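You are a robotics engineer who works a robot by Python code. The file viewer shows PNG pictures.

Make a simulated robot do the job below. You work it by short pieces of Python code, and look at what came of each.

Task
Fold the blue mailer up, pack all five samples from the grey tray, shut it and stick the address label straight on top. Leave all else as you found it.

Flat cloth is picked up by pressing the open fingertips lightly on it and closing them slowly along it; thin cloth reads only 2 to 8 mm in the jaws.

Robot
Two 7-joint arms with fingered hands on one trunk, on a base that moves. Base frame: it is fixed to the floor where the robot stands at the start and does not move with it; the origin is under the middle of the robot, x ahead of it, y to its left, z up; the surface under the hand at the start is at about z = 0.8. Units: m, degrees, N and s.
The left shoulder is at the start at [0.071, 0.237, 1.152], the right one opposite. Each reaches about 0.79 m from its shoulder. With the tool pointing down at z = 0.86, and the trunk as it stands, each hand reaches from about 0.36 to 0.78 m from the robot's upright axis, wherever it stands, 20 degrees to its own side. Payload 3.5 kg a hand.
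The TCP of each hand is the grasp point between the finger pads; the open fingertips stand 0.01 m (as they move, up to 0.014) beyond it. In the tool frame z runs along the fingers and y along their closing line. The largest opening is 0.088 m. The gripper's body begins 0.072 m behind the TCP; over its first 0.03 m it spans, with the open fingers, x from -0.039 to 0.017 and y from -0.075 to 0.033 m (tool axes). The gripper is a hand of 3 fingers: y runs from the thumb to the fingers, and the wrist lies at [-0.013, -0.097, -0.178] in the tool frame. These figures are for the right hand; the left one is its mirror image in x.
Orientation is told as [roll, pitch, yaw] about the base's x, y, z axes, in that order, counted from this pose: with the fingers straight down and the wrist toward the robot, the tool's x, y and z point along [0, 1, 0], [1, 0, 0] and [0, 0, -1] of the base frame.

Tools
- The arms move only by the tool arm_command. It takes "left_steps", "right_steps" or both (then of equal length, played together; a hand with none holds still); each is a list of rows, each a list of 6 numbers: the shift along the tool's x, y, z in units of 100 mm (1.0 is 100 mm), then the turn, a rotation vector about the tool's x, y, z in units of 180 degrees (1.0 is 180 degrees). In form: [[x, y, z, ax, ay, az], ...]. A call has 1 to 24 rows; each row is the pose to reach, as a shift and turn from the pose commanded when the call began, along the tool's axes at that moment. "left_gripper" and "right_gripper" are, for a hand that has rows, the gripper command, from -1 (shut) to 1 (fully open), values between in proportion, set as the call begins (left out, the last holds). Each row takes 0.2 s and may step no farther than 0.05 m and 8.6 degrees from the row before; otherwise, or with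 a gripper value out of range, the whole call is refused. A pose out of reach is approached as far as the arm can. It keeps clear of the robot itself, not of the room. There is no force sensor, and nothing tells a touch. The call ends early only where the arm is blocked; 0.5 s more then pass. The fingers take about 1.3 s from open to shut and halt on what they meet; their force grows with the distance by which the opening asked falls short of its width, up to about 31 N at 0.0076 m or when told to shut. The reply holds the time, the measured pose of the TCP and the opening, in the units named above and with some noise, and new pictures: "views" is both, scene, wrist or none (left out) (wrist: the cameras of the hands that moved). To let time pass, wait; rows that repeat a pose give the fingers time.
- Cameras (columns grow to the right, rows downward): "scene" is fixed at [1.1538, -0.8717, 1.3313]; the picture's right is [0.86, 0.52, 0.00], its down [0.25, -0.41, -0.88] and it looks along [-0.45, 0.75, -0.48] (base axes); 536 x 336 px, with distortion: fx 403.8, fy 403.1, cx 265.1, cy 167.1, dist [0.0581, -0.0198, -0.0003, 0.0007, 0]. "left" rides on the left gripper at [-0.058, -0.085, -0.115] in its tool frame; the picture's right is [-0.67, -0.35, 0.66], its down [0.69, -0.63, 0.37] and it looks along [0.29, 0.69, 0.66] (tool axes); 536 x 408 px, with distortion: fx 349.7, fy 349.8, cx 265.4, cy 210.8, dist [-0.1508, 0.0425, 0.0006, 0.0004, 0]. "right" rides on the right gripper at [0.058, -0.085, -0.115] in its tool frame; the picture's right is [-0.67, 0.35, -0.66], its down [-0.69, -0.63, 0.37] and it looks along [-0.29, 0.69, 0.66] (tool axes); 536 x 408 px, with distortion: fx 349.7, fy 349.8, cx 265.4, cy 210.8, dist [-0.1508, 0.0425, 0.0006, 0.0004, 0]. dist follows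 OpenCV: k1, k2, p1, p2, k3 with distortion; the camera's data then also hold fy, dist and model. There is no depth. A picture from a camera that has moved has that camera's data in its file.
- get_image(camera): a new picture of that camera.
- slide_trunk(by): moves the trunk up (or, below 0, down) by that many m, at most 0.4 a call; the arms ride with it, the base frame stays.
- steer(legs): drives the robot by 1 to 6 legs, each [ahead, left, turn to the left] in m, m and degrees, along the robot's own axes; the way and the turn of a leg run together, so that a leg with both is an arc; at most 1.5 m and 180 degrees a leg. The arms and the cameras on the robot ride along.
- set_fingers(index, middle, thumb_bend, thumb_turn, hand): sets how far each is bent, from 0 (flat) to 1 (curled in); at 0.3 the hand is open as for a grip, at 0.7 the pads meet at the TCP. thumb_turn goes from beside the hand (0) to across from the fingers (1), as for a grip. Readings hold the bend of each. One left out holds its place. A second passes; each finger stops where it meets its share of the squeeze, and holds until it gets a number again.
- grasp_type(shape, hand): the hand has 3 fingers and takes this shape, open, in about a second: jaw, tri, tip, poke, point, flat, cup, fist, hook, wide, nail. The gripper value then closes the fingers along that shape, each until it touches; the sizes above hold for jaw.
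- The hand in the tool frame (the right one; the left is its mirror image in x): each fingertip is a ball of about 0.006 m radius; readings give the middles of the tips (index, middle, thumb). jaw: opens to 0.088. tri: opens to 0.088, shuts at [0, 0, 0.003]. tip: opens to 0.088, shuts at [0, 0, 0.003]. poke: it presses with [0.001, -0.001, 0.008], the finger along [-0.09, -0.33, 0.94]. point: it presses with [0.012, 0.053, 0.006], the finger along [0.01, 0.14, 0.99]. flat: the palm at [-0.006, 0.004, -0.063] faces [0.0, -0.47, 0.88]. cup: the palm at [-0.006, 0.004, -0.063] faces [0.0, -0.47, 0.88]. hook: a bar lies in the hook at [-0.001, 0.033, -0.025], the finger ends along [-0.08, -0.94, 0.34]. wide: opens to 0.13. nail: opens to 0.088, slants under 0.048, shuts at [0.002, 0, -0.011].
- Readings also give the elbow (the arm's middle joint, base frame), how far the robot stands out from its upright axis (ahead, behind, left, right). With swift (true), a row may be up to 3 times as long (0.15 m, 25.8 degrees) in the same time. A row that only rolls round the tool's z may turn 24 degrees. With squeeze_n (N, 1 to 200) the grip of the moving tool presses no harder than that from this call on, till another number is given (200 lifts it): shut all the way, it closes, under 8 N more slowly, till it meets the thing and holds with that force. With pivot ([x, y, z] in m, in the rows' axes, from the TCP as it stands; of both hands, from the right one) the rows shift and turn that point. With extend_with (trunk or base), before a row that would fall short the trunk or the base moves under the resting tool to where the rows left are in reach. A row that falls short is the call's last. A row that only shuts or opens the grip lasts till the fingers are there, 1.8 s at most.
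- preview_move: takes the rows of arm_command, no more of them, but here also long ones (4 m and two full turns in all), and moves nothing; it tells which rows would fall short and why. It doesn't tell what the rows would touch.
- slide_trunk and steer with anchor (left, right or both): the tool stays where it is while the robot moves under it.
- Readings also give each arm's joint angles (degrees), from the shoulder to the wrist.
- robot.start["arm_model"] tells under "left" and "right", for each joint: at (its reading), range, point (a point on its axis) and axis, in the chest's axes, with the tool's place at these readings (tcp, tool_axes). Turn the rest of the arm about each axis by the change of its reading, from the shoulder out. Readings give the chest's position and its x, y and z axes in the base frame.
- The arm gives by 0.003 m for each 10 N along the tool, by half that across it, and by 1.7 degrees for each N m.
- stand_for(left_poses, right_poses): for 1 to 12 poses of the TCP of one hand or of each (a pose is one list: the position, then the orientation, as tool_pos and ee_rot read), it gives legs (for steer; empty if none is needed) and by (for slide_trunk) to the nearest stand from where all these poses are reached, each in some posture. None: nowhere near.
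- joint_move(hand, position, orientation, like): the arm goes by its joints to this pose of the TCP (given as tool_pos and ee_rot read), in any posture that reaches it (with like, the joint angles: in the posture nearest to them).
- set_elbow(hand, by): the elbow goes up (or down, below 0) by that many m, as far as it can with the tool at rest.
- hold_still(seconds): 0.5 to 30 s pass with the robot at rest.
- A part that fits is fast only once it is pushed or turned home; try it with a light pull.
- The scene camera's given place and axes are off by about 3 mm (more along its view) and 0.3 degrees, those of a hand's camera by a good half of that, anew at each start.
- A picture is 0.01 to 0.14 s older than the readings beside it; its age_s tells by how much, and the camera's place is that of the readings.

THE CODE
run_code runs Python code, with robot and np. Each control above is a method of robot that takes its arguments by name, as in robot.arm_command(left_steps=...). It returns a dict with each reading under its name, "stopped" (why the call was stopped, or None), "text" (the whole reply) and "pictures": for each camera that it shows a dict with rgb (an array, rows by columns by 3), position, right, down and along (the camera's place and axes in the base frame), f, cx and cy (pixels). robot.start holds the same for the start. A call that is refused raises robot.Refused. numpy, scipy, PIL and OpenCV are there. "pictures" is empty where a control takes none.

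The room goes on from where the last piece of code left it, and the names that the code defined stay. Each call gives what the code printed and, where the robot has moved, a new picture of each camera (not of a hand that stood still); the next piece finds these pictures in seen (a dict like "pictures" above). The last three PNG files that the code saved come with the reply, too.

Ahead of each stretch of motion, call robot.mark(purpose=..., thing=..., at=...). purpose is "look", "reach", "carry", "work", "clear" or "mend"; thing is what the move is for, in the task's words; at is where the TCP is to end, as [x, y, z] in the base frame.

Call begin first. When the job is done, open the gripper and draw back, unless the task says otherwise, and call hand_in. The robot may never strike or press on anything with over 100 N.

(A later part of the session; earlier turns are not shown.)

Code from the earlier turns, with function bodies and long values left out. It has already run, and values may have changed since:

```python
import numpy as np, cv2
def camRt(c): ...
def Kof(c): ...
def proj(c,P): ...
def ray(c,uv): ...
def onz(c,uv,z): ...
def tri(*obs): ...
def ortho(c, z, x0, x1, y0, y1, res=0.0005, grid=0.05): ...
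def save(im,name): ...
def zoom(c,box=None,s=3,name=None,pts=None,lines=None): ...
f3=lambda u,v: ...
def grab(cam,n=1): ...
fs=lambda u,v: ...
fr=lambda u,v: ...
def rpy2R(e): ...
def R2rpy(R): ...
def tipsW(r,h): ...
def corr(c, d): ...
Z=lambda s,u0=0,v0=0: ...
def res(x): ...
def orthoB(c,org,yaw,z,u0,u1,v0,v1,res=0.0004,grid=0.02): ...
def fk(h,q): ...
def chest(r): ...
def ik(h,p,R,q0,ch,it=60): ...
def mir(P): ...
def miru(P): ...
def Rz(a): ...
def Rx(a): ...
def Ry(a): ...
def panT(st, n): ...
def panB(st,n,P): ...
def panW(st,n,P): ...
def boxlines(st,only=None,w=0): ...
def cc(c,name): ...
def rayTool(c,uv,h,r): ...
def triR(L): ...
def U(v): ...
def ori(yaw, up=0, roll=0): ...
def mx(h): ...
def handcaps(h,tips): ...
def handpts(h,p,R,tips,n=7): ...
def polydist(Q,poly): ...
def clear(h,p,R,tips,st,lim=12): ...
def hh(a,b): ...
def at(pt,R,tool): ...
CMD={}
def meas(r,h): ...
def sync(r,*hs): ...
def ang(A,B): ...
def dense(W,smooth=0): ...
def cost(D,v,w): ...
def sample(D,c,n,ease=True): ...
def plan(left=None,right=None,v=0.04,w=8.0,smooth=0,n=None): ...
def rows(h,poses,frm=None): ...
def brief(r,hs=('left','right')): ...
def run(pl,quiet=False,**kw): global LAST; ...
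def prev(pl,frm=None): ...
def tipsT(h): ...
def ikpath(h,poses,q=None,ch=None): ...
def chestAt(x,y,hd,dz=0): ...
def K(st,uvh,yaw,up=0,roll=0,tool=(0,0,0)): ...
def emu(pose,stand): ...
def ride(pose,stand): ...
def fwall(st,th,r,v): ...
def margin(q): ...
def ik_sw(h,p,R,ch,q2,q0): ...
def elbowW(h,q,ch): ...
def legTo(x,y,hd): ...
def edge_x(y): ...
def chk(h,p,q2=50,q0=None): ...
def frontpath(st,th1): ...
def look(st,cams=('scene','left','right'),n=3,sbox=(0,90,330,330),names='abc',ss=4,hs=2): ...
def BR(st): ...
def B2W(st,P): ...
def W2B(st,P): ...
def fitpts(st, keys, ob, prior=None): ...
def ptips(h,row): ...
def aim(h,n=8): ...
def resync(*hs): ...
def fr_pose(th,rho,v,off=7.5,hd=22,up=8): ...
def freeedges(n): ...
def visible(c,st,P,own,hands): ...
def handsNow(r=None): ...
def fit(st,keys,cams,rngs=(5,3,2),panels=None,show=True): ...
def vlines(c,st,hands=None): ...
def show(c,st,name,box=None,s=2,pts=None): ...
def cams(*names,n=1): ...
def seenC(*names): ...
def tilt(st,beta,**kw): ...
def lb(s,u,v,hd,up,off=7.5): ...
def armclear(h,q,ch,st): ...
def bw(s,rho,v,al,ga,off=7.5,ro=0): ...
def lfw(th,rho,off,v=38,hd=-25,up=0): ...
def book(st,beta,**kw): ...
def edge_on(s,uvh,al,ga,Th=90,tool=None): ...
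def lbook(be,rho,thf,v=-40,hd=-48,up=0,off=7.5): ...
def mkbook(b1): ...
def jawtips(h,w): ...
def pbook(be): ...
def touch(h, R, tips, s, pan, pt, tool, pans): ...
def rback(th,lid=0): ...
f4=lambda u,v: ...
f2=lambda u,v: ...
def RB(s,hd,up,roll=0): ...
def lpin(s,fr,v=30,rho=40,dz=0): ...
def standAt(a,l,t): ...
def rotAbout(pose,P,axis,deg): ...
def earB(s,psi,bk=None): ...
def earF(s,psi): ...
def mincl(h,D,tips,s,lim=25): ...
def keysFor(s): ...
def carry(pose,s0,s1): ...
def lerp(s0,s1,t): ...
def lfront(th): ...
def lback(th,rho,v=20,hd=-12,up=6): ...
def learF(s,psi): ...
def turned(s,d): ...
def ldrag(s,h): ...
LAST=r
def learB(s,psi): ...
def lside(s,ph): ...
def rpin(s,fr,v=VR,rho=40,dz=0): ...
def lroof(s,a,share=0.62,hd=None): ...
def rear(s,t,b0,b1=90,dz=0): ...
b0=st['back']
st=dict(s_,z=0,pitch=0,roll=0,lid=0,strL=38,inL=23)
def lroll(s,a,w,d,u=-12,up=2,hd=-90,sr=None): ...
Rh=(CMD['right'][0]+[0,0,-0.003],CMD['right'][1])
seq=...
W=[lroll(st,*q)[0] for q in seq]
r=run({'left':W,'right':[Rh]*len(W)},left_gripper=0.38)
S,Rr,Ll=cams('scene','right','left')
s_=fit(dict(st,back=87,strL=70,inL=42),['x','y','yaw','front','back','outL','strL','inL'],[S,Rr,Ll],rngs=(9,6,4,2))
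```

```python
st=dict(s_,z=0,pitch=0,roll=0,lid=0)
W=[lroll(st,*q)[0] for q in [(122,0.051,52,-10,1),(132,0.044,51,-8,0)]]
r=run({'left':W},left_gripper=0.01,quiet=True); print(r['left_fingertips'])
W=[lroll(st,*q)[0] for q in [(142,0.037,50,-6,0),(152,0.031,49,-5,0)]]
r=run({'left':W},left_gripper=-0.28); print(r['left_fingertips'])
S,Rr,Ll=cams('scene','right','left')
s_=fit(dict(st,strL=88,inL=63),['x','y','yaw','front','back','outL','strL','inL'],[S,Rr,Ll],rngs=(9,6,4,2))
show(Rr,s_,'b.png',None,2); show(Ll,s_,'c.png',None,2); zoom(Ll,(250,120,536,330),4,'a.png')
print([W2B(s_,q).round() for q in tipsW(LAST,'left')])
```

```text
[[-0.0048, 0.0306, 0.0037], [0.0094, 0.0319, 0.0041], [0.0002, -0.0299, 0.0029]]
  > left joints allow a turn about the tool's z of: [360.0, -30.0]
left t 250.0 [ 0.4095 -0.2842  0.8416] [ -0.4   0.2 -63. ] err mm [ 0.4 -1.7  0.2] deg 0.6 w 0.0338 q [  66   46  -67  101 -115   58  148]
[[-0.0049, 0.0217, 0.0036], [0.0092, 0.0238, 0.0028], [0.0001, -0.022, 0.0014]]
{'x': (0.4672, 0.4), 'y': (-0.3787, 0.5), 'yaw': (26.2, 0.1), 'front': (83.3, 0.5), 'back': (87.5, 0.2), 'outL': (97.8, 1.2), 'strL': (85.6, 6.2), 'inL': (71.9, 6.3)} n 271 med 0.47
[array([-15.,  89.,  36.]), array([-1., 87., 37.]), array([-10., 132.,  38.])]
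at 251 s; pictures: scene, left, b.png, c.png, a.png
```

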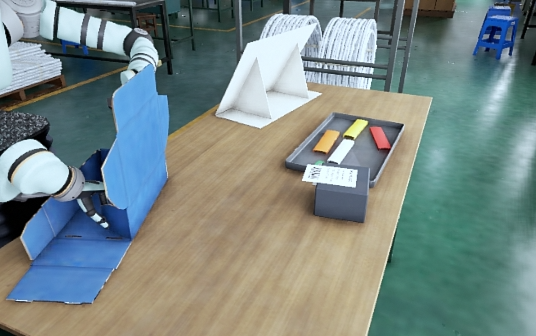

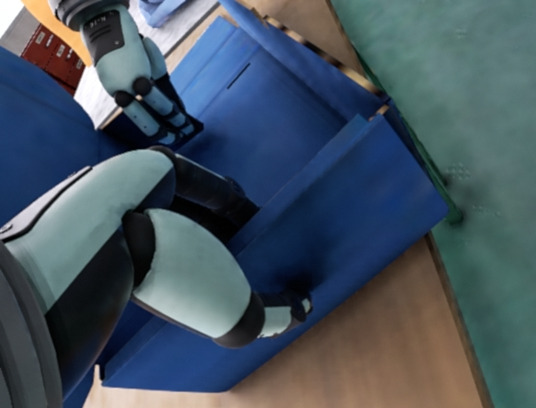

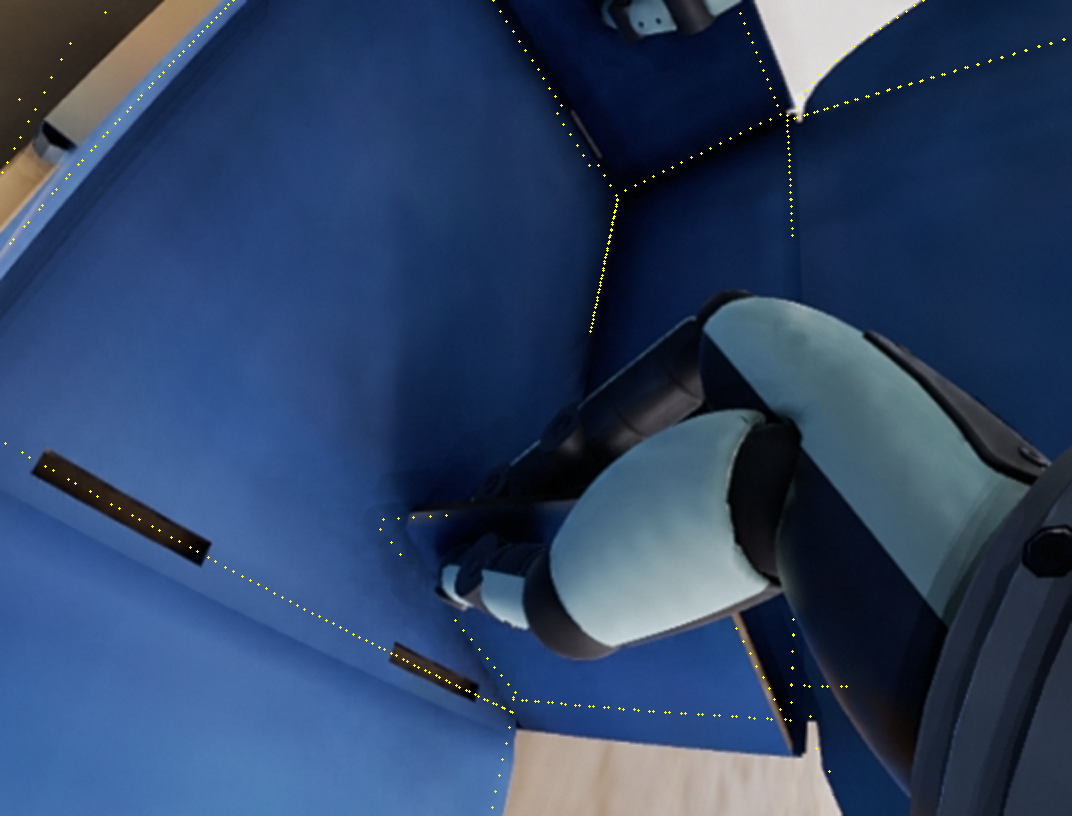

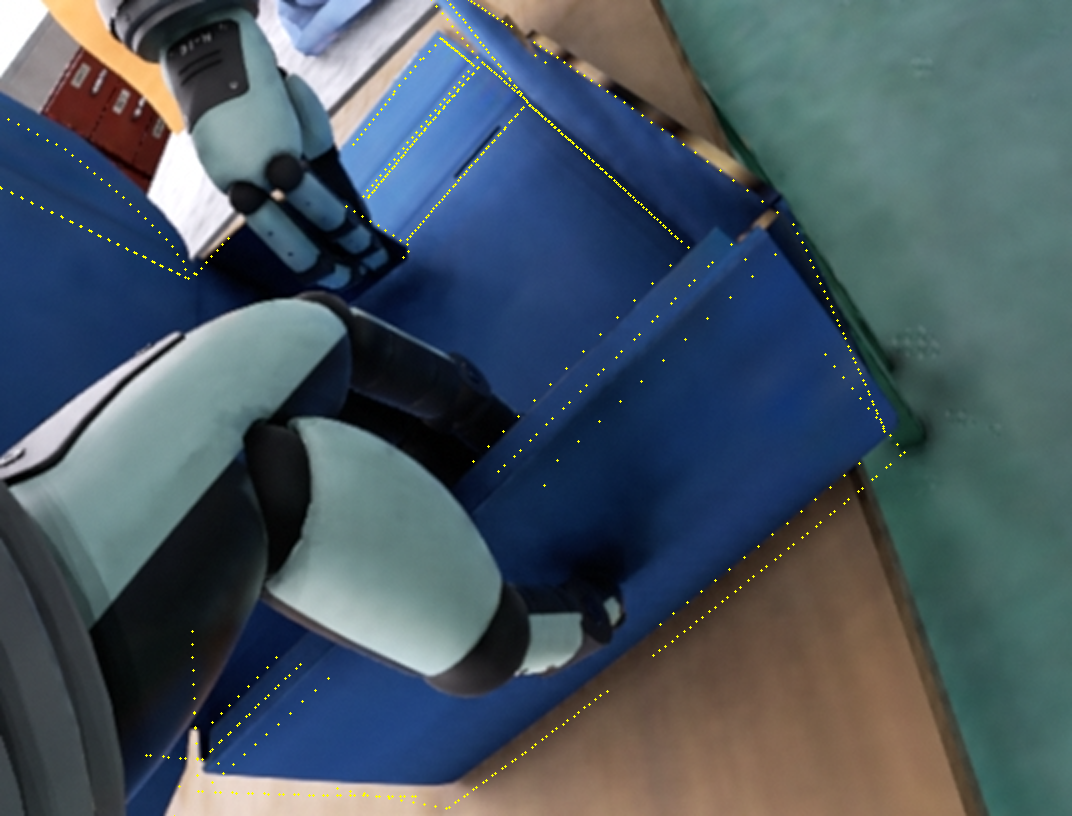

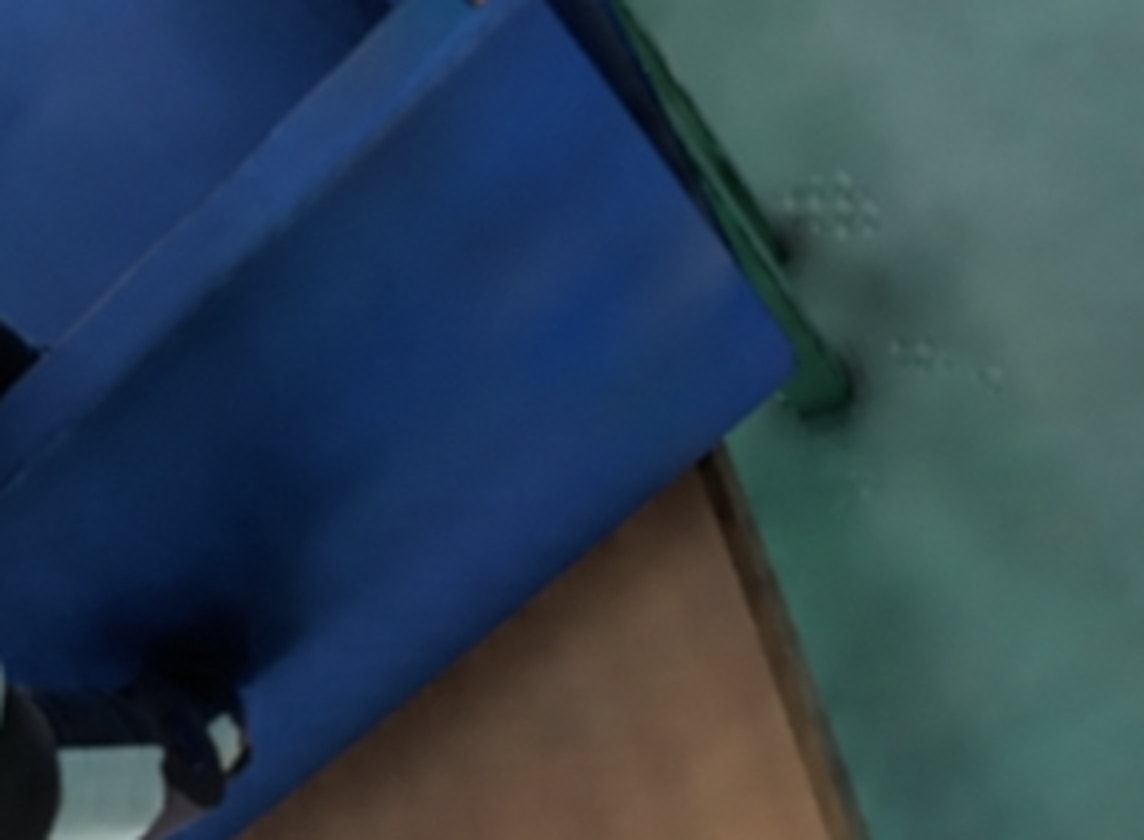

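```python
def shift(s,du,dv): d=Rz(s['yaw'])@[du/1000,dv/1000,0]; return dict(s,x=s['x']+d[0],y=s['y']+d[1])
s_=fit(dict(shift(st,0,-7),outL=88,strL=80,inL=72,eBR=110),['x','y','yaw','front','back','outL','strL','inL','eBR'],[S,Rr,Ll],rngs=(5,3,2))
show(Rr,s_,'b.png',None,2); show(Ll,s_,'c.png',None,2); show(S,s_,'a.png',(0,120,200,320),4)
print([W2B(s_,q).round() for q in tipsW(LAST,'left')],W2B(s_,CMD['left'][0]))
```

```text
{'x': (0.4672, 0.4), 'y': (-0.3788, 0.5), 'yaw': (26.2, 0.1), 'front': (83.3, 0.4), 'back': (87.5, 0.2), 'outL': (98.0, 1.2), 'strL': (84.0, 6.0), 'inL': (73.5, 6.1), 'eBR': (106.1, 1.0)} n 274 med 0.48
[array([-15.,  89.,  36.]), array([-0., 87., 37.]), array([-10., 132.,  38.])] [ -9.5535 112.0916  39.5643]
at 251 s; pictures: b.png, c.png, a.png
```

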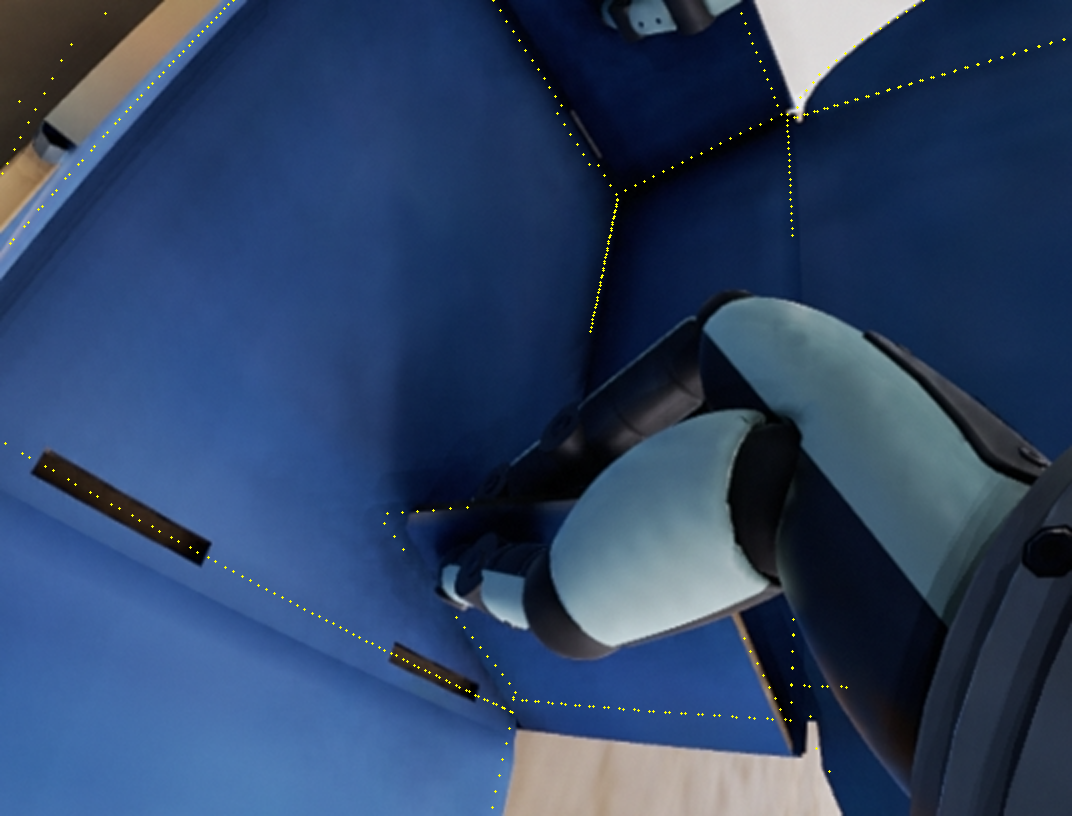

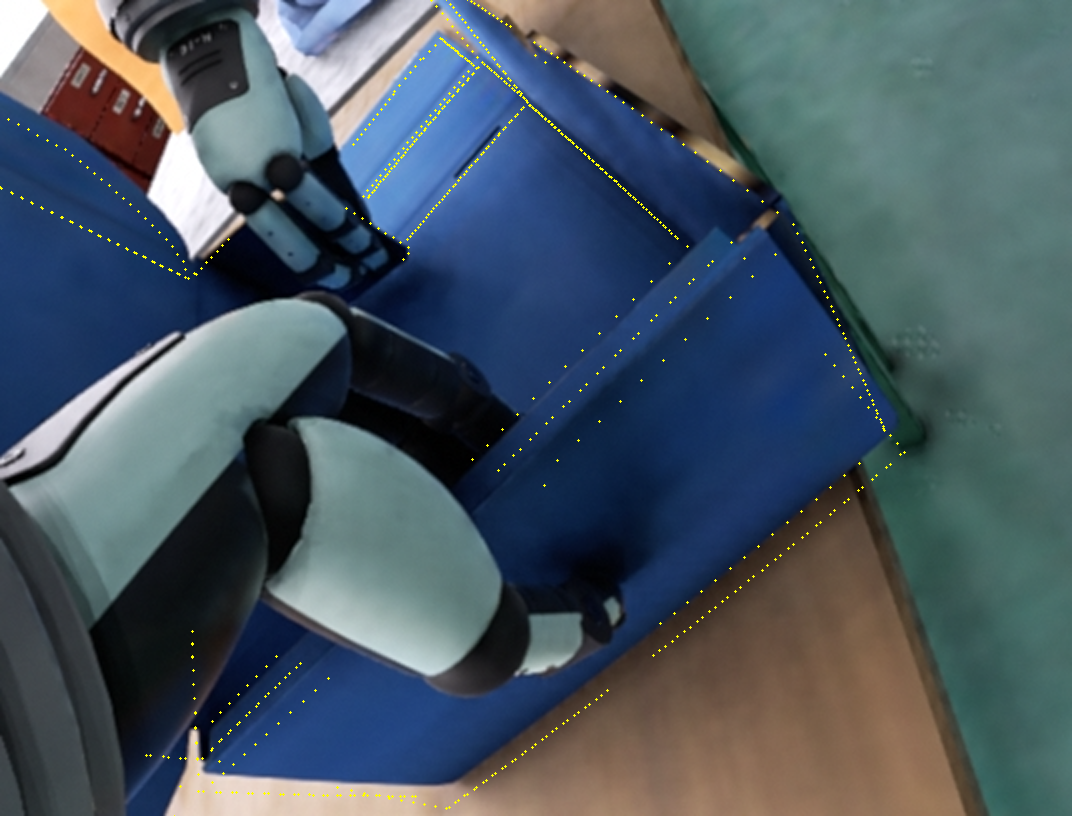

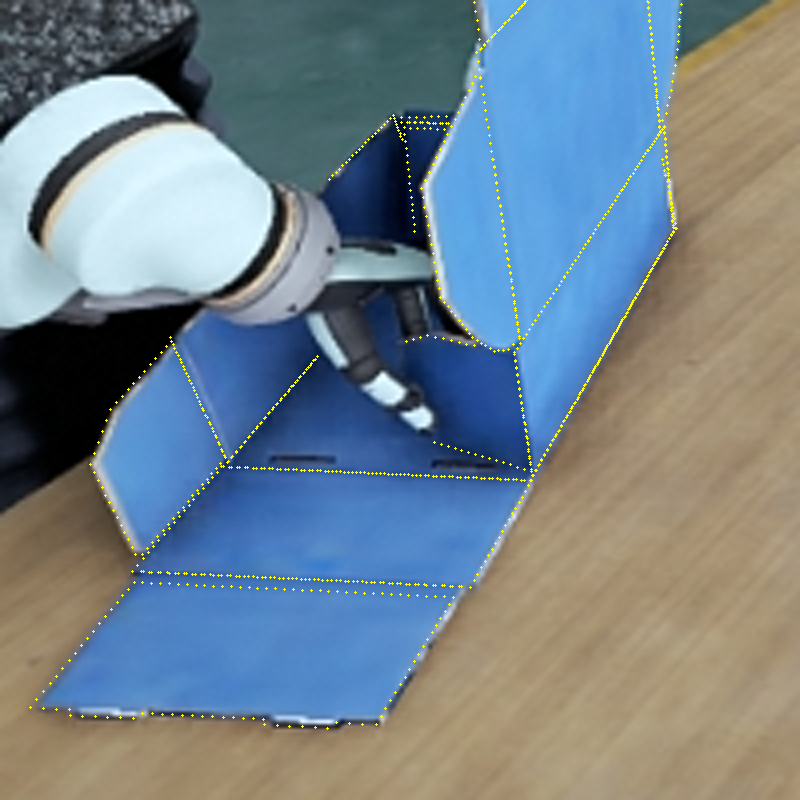

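```python
for init in (dict(shift(s_,0,-4),roll=1,z=0.002,outL=92),dict(shift(s_,0,-6),outL=90)):
    s1=fit(init,['x','y','z','roll','pitch','yaw','front','back','outL','strL','inL','eBR','outR'],[S,Rr,Ll],rngs=(4,3,2))
    s2=fit(init,['x','y','z','roll','pitch','yaw','front','back','outL','strL','inL','eBR','outR'],[Rr,Ll],rngs=(4,3,2))
show(Rr,s1,'b.png',None,2); show(Ll,s1,'c.png',None,2); show(S,s1,'a.png',(0,120,200,320),4)
print(LAST['text'])
```

```text
{'x': (0.4686, 0.5), 'y': (-0.3801, 0.5), 'z': (0.0018, 0.4), 'roll': (0.3, 0.2), 'pitch': (-0.2, 0.3), 'yaw': (26.4, 0.1), 'front': (83.6, 0.5), 'back': (87.1, 0.3), 'outL': (96.2, 1.3), 'strL': (73.5, 6.5), 'inL': (86.8, 6.5), 'eBR': (106.1, 0.8), 'outR': (1.3, 0.3)} n 290 med 0.35
{'x': (0.4677, 0.5), 'y': (-0.3852, 0.7), 'z': (0.001, 0.6), 'roll': (0.7, 0.2), 'pitch': (-2.9, 0.4), 'yaw': (25.9, 0.1), 'front': (87.4, 0.5), 'back': (86.8, 0.5), 'outL': (87.5, 0.9), 'strL': (98.0, 6.6), 'inL': (58.9, 7.3), 'eBR': (109.6, 1.4), 'outR': (2.6, 0.6)} n 141 med 0.31
{'x': (0.4692, 0.5), 'y': (-0.38, 0.5), 'z': (0.0017, 0.4), 'roll': (0.2, 0.2), 'pitch': (0.1, 0.3), 'yaw': (26.6, 0.1), 'front': (83.0, 0.5), 'back': (87.5, 0.3), 'outL': (96.9, 1.4), 'strL': (107.4, 6.9), 'inL': (52.0, 7.4), 'eBR': (104.9, 1.0), 'outR': (1.1, 0.3)} n 279 med 0.33
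{'x': (0.4709, 0.7), 'y': (-0.3853, 0.8), 'z': (0.0012, 0.6), 'roll': (-1.0, 0.3), 'pitch': (-0.2, 0.4), 'yaw': (25.2, 0.1), 'front': (82.0, 0.7), 'back': (90.2, 0.5), 'outL': (90.3, 1.0), 'strL': (109.3, 6.5), 'inL': (57.4, 6.5), 'eBR': (106.1, 1.5), 'outR': (-1.3, 0.7)} n 127 med 0.22
time: 250.0
left_tool_pos: [0.4095, -0.2842, 0.8416]
left_ee_rot: [-0.4, 0.2, -63.0]
left_grip_width: 0.0338
left_shape: jaw
left_bend: [0.55, 0.55, 0.55, 1.0]
left_fingertips: [[-0.0049, 0.0217, 0.0036], [0.0092, 0.0238, 0.0028], [0.0001, -0.022, 0.0014]]
left_joint angles: [66.0, 46.0, -66.7, 100.8, -114.9, 57.9, 148.5]
left_elbow: [0.1757, 0.0119, 1.0547]
right_tool_pos: [0.5335, -0.4576, 0.8241]
right_ee_rot: [-16.9, -0.3, 99.6]
right_grip_width: 0.0
right_shape: jaw
right_bend: [0.7, 0.71, 0.68, 1.0]
right_fingertips: [[0.0049, 0.0024, 0.0037], [-0.0081, 0.0016, 0.0024], [0.0014, -0.0073, 0.0017]]
right_joint angles: [33.3, 14.5, 1.2, 93.8, 82.5, -109.9, -36.0]
right_elbow: [0.2645, -0.6715, 0.8921]
left joints allow a turn about the tool's z of: [360.0, -30.0]
trunk travel left (down, up): [-0.225, 0.23]
robot x, y, heading: [-0.025, -0.4415, 15.7]
stands out: [0.552, 0.262, 0.447, 0.354]
chest position: [-0.0114, -0.4407, 1.1491]
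chest axes: [[0.9527, 0.2683, -0.1425], [-0.2711, 0.9626, -0.0003], [0.1371, 0.0389, 0.9898]]
at 251 s; pictures: b.png, c.png, a.png
```

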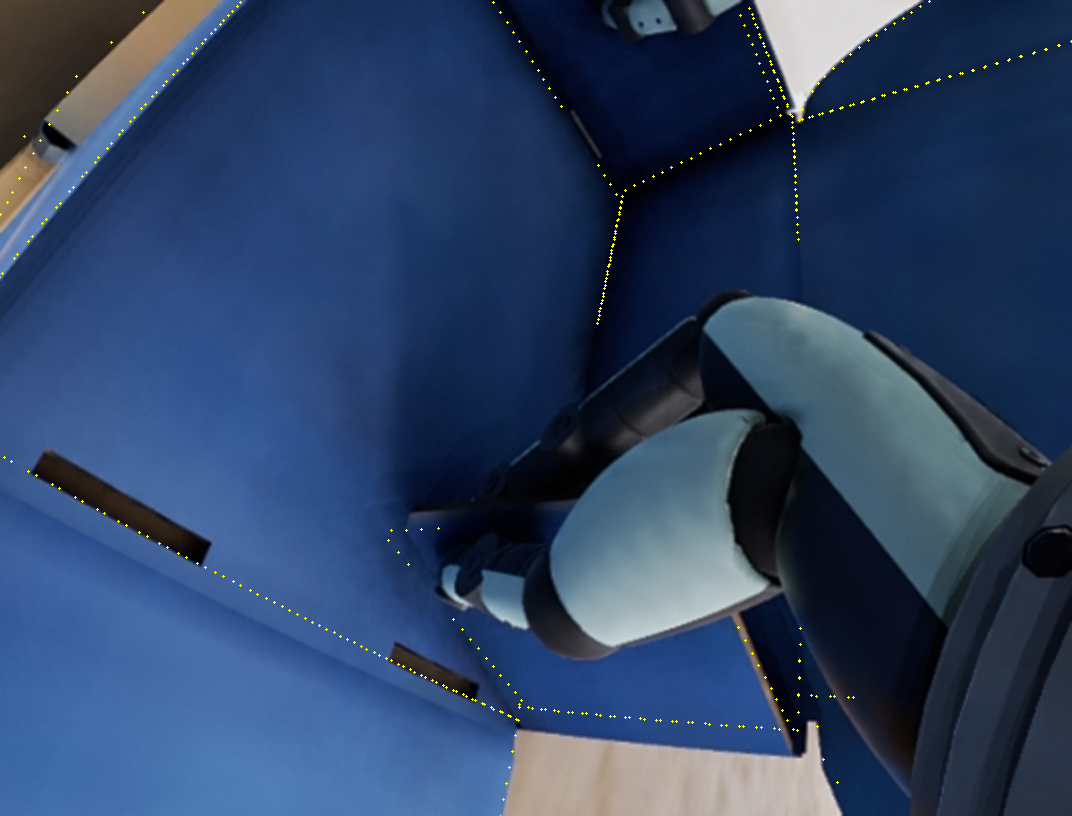

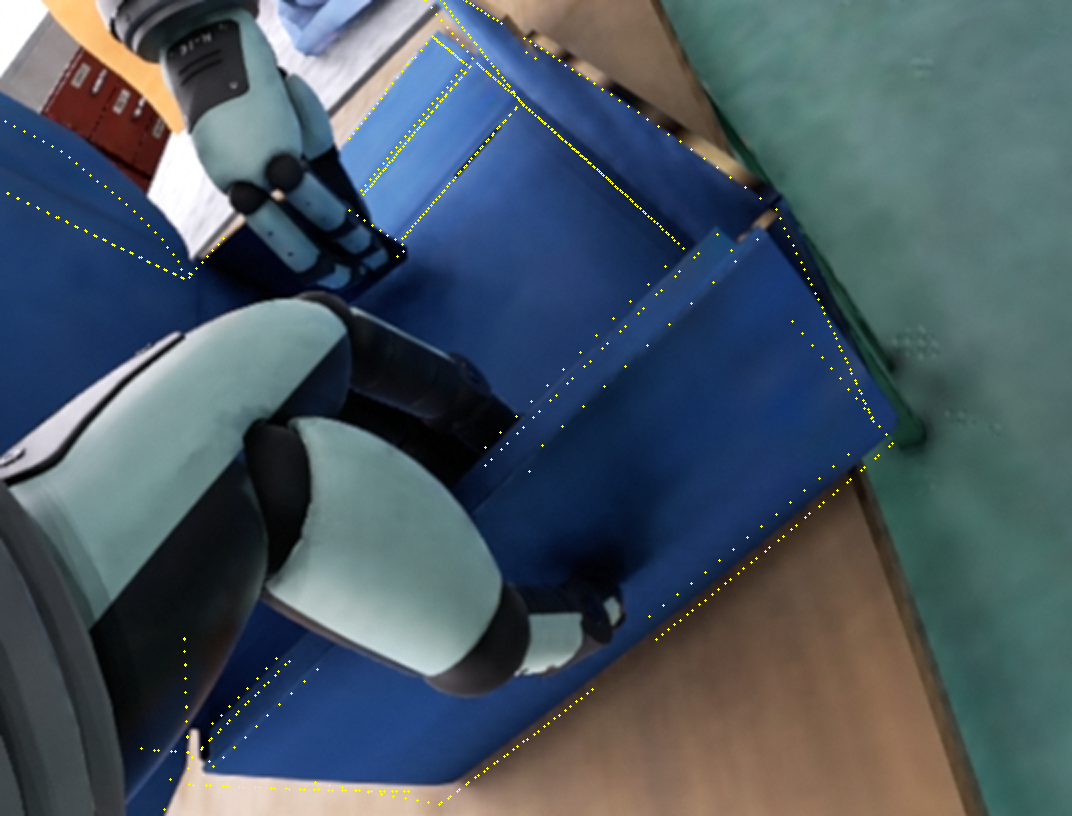

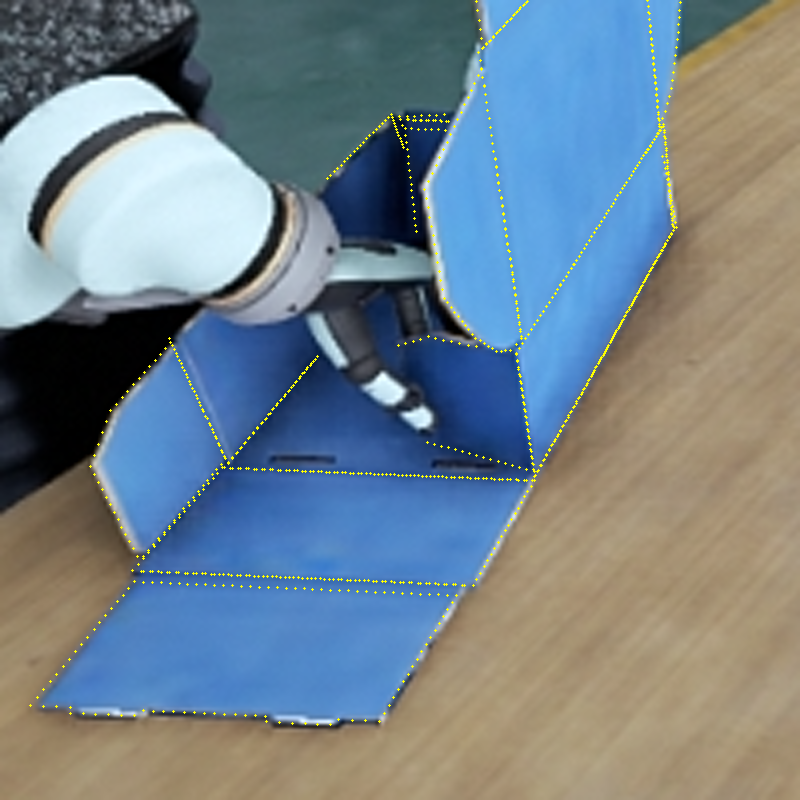

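```python
sP=dict(s1,z=0,roll=0,pitch=0,yaw=26.3,outR=0)
tg=K(sP,(-6,121.5,35),-89,-3)
pl=plan(left=[tg],n=3)['left']
robot.mark(purpose='work',thing='blue mailer: press the left inner wall out against the ears',at=list(map(float,tg[0])))
r=run({'left':pl+[tg]*2},left_gripper=-1,squeeze_n=200); print(r['left_fingertips'])
Rr,Ll,S=cams('right','left','scene')
s_=fit(dict(sP,outL=90,strL=70,inL=108),['x','y','z','roll','pitch','yaw','front','back','outL','strL','inL','eBR'],[S,Rr,Ll],rngs=(6,4,3,2))
show(Rr,s_,'b.png',None,2); show(Ll,s_,'c.png',None,2); zoom(Rr,(230,0,430,130),6,'a.png')
```

```text
> left joints allow a turn about the tool's z of: [360.0, -30.0]
left t 252.1 [ 0.4121 -0.2764  0.84  ] [ -0.3   2.7 -62.4] err mm [ 2.1 -2.6  3.2] deg 0.5 w 0.0202 q [  67   46  -68  100 -116   60  149]
[[-0.0038, 0.0128, 0.0013], [0.0104, 0.0152, 0.0023], [-0.0002, -0.0124, 0.0012]]
{'x': (0.4698, 0.5), 'y': (-0.3824, 0.5), 'z': (-0.0004, 0.4), 'roll': (-0.4, 0.1), 'pitch': (-0.2, 0.3), 'yaw': (24.8, 0.1), 'front': (83.5, 0.5), 'back': (88.4, 0.3), 'outL': (89.8, 0.8), 'strL': (83.4, 6.5), 'inL': (88.2, 5.8), 'eBR': (105.2, 1.1)} n 292 med 0.39
at 253 s; pictures: scene, left, b.png, c.png, a.png
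```

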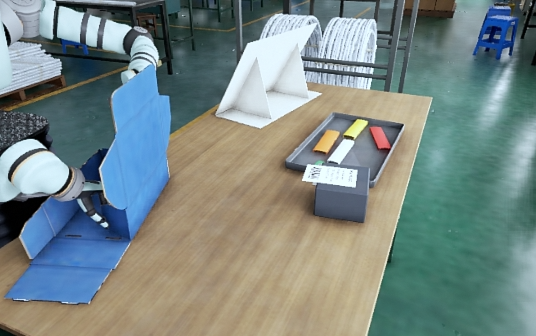

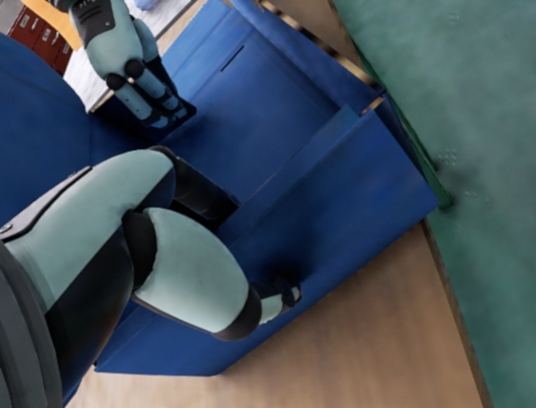

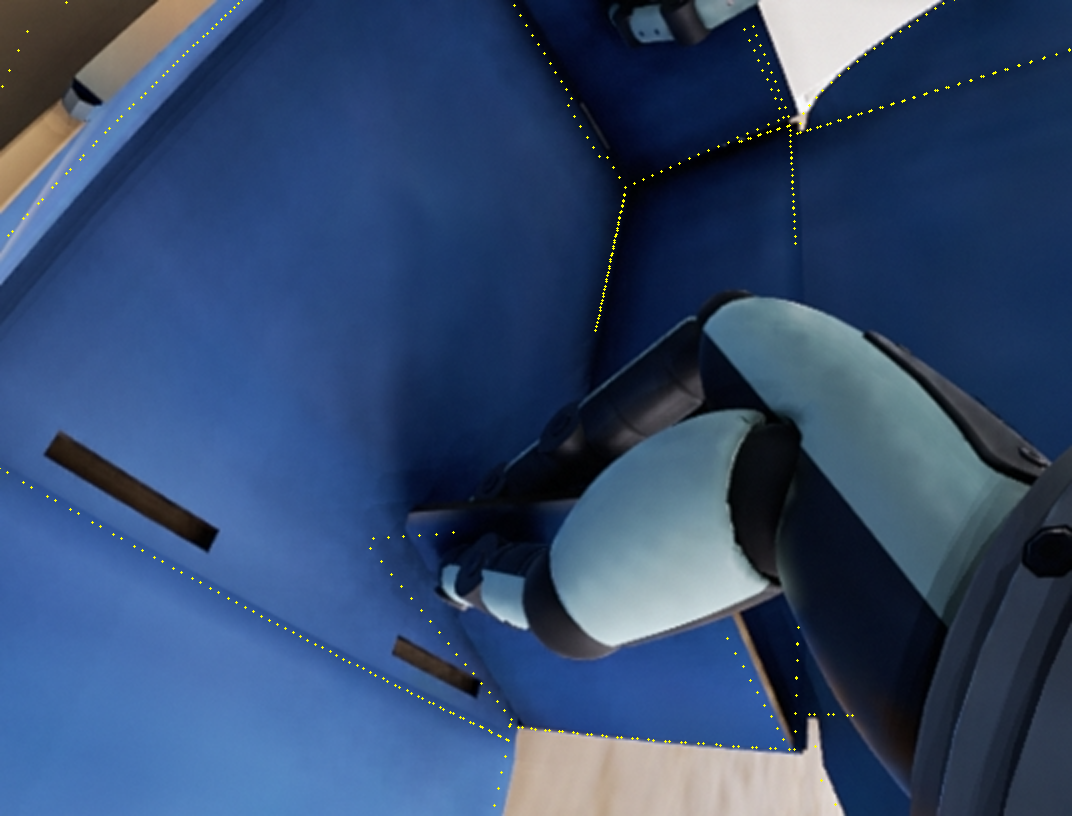

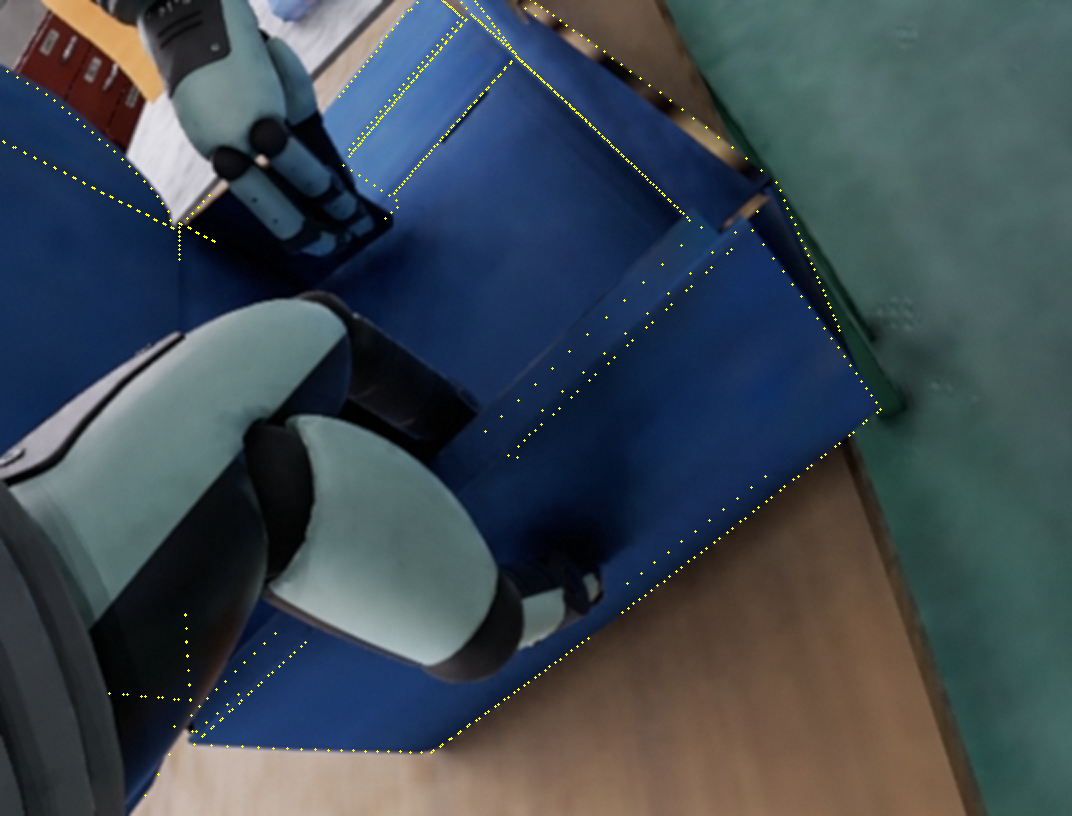

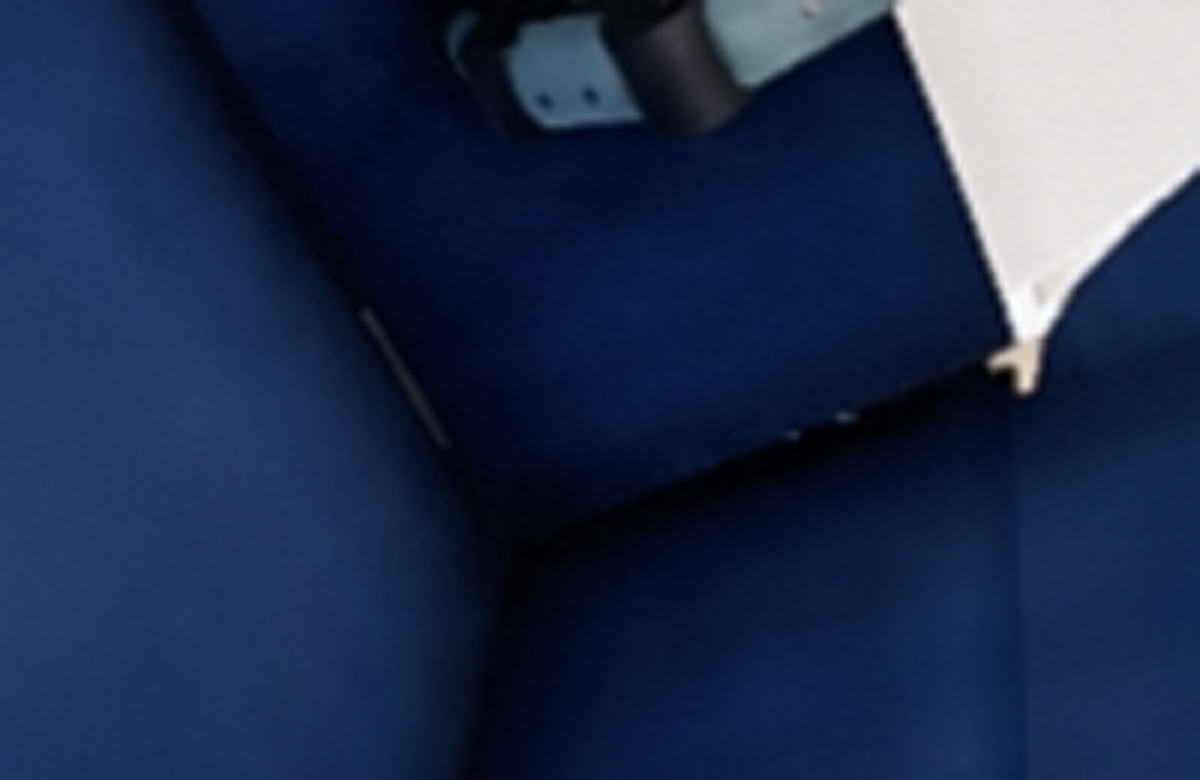

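```python
r=robot.get_image(camera='right'); print(r['text'])
Rr,Ll=cams('right','left',n=3)
def bright(c,box,s,name,g=2.2):
    im=zoom(c,box,s).astype(float); im=255*(im/255)**(1/g); save(im.astype(np.uint8),name)
bright(Rr,(230,0,430,130),6,'a.png'); bright(Ll,(200,60,460,260),4,'b.png',1.8)
```

```text
taken
at 253 s; pictures: a.png, b.png
```

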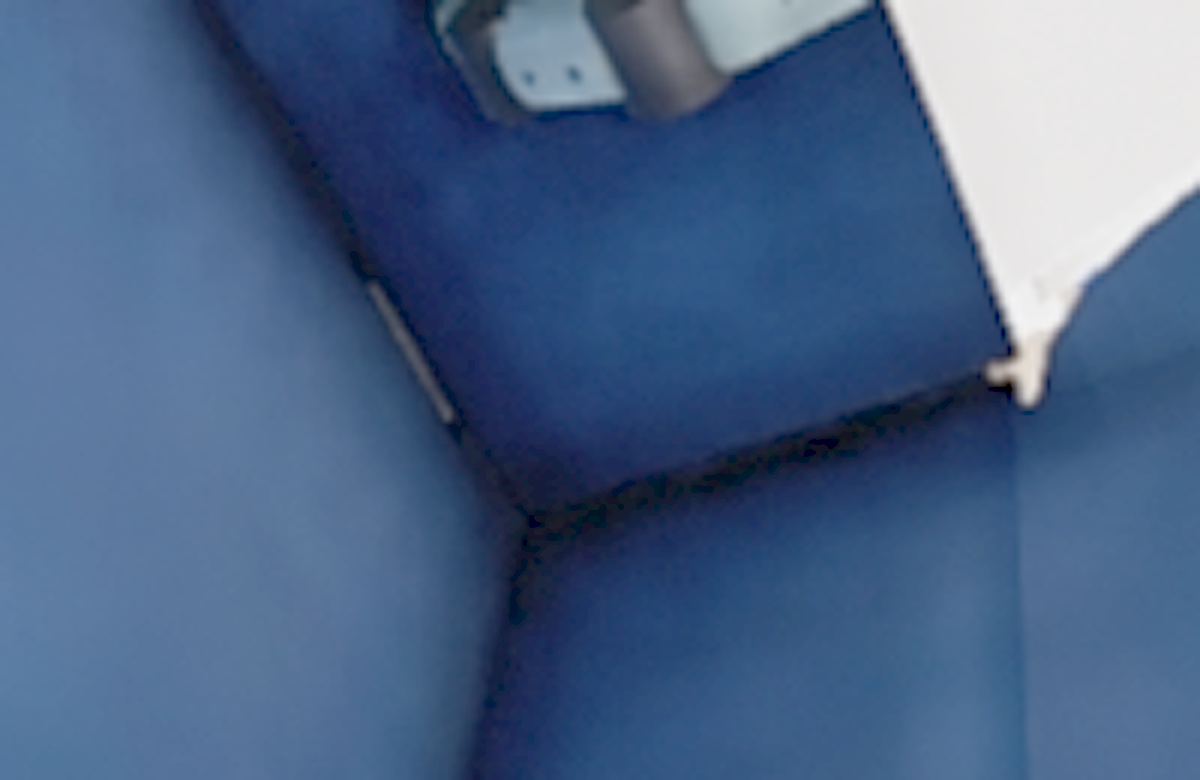

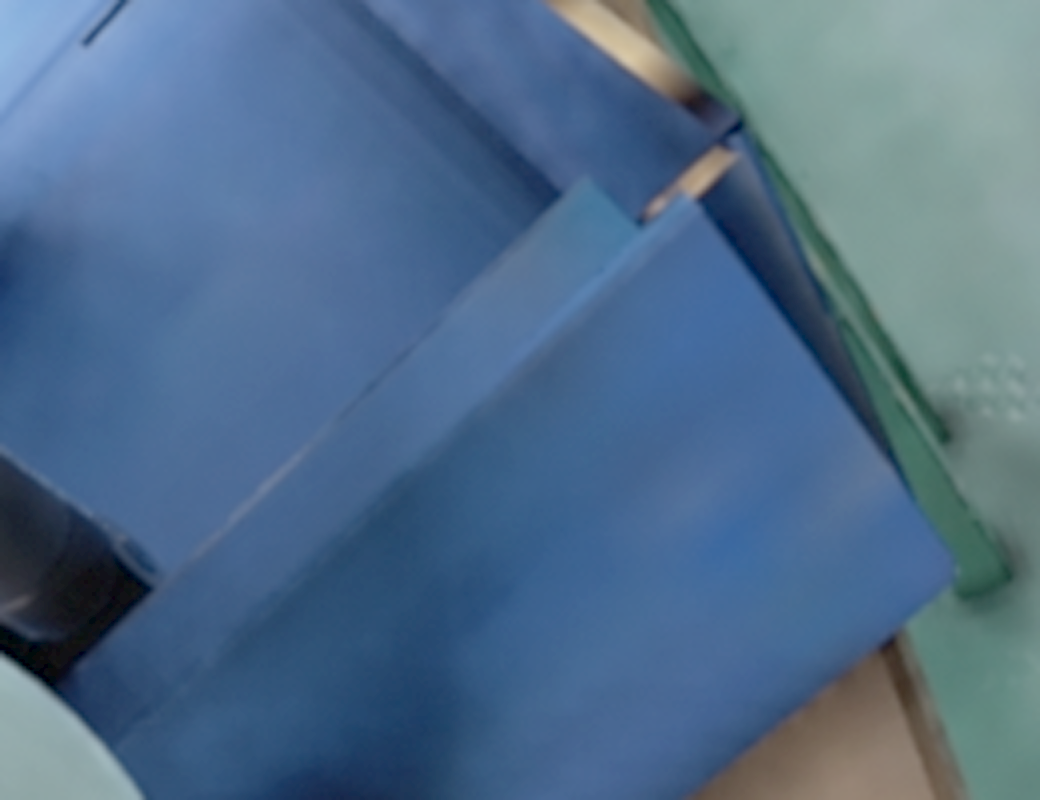

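```python
tg2=(CMD['left'][0]+[0,0,0.0035],CMD['left'][1])
r=run({'left':[tg2]*3},left_gripper=-1); print(r['left_fingertips'])
Rr,Ll,S=cams('right','left','scene')
s_=fit(dict(s_,outL=90,strL=70,inL=106),['x','y','yaw','front','back','outL','strL','inL','eBR'],[S,Rr,Ll],rngs=(5,3,2))
bright(Rr,(230,0,430,130),6,'a.png'); bright(Ll,(200,60,460,260),4,'b.png',1.8)
```

```text
> left joints allow a turn about the tool's z of: [360.0, -30.0]
left t 253.4 [ 0.4119 -0.2736  0.8387] [ -0.4   3.  -62.1] err mm [ 1.9  0.2 -1.6] deg 0.7 w 0.0111 q [  67   46  -68  100 -116   60  149]
[[-0.0039, 0.008, 0.0016], [0.0098, 0.0096, 0.0014], [0.0014, -0.0075, 0.0006]]
{'x': (0.47, 0.5), 'y': (-0.3824, 0.5), 'yaw': (24.3, 0.1), 'front': (83.5, 0.5), 'back': (88.2, 0.2), 'outL': (90.7, 0.8), 'strL': (69.6, 8.3), 'inL': (107.2, 6.3), 'eBR': (104.7, 1.2)} n 279 med 0.44
at 253 s; pictures: scene, a.png, b.png
```

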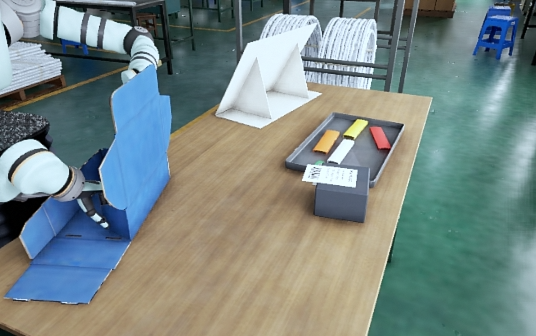

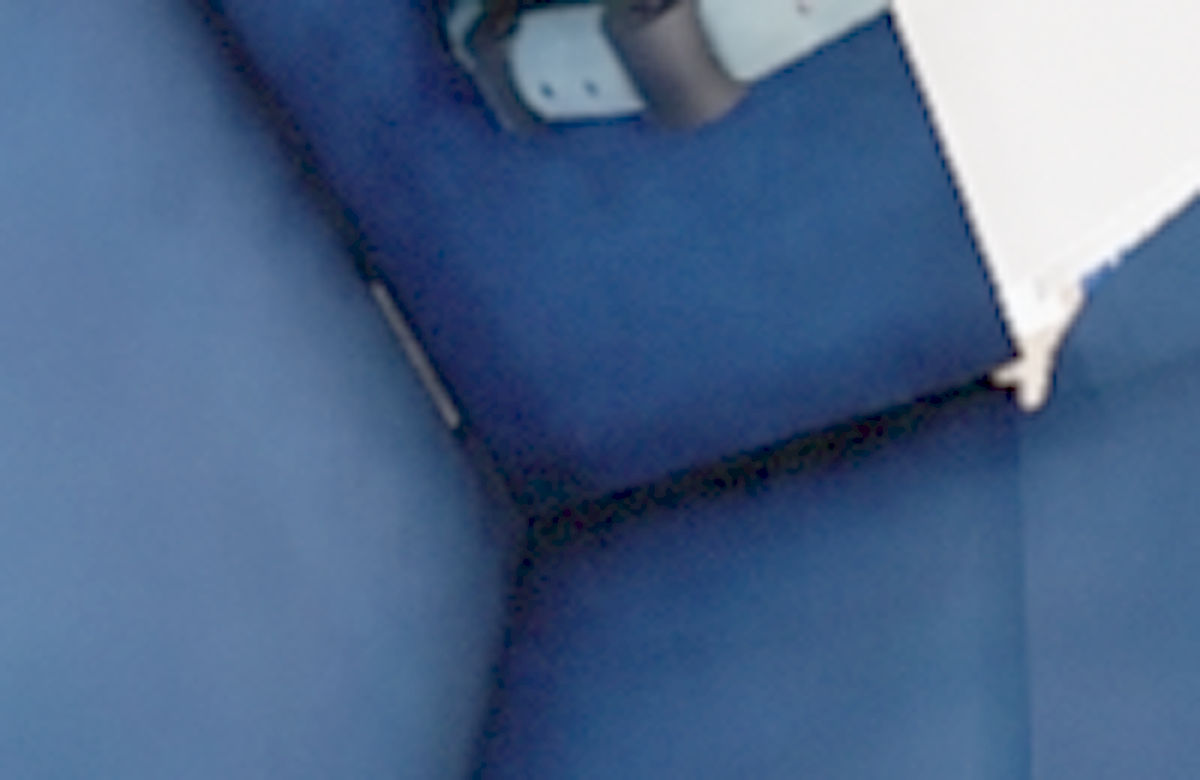

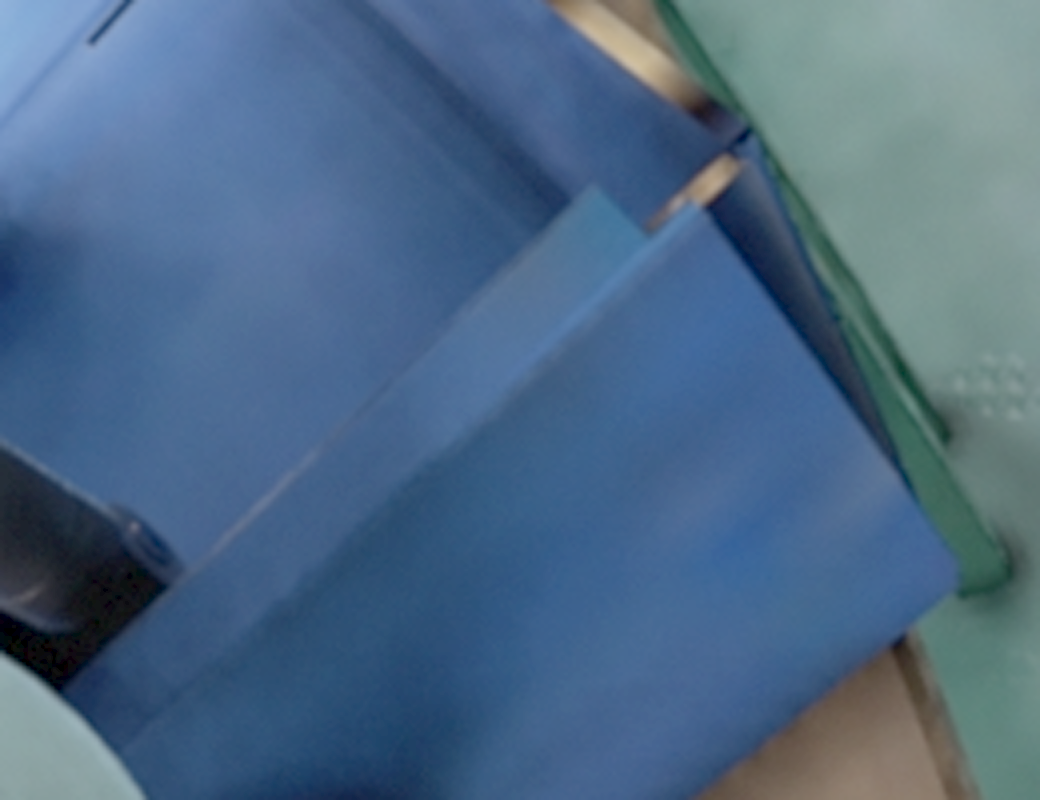

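```python
cs,cr,cl=cams('scene','right','left',n=3)
show(cs,s_,'a.png',(60,60,400,300),3)
bright(cr,(0,0,536,408),2,'b.png')
bright(cl,(0,0,536,408),2,'c.png')
```

```text
at 253 s; pictures: a.png, b.png, c.png
```

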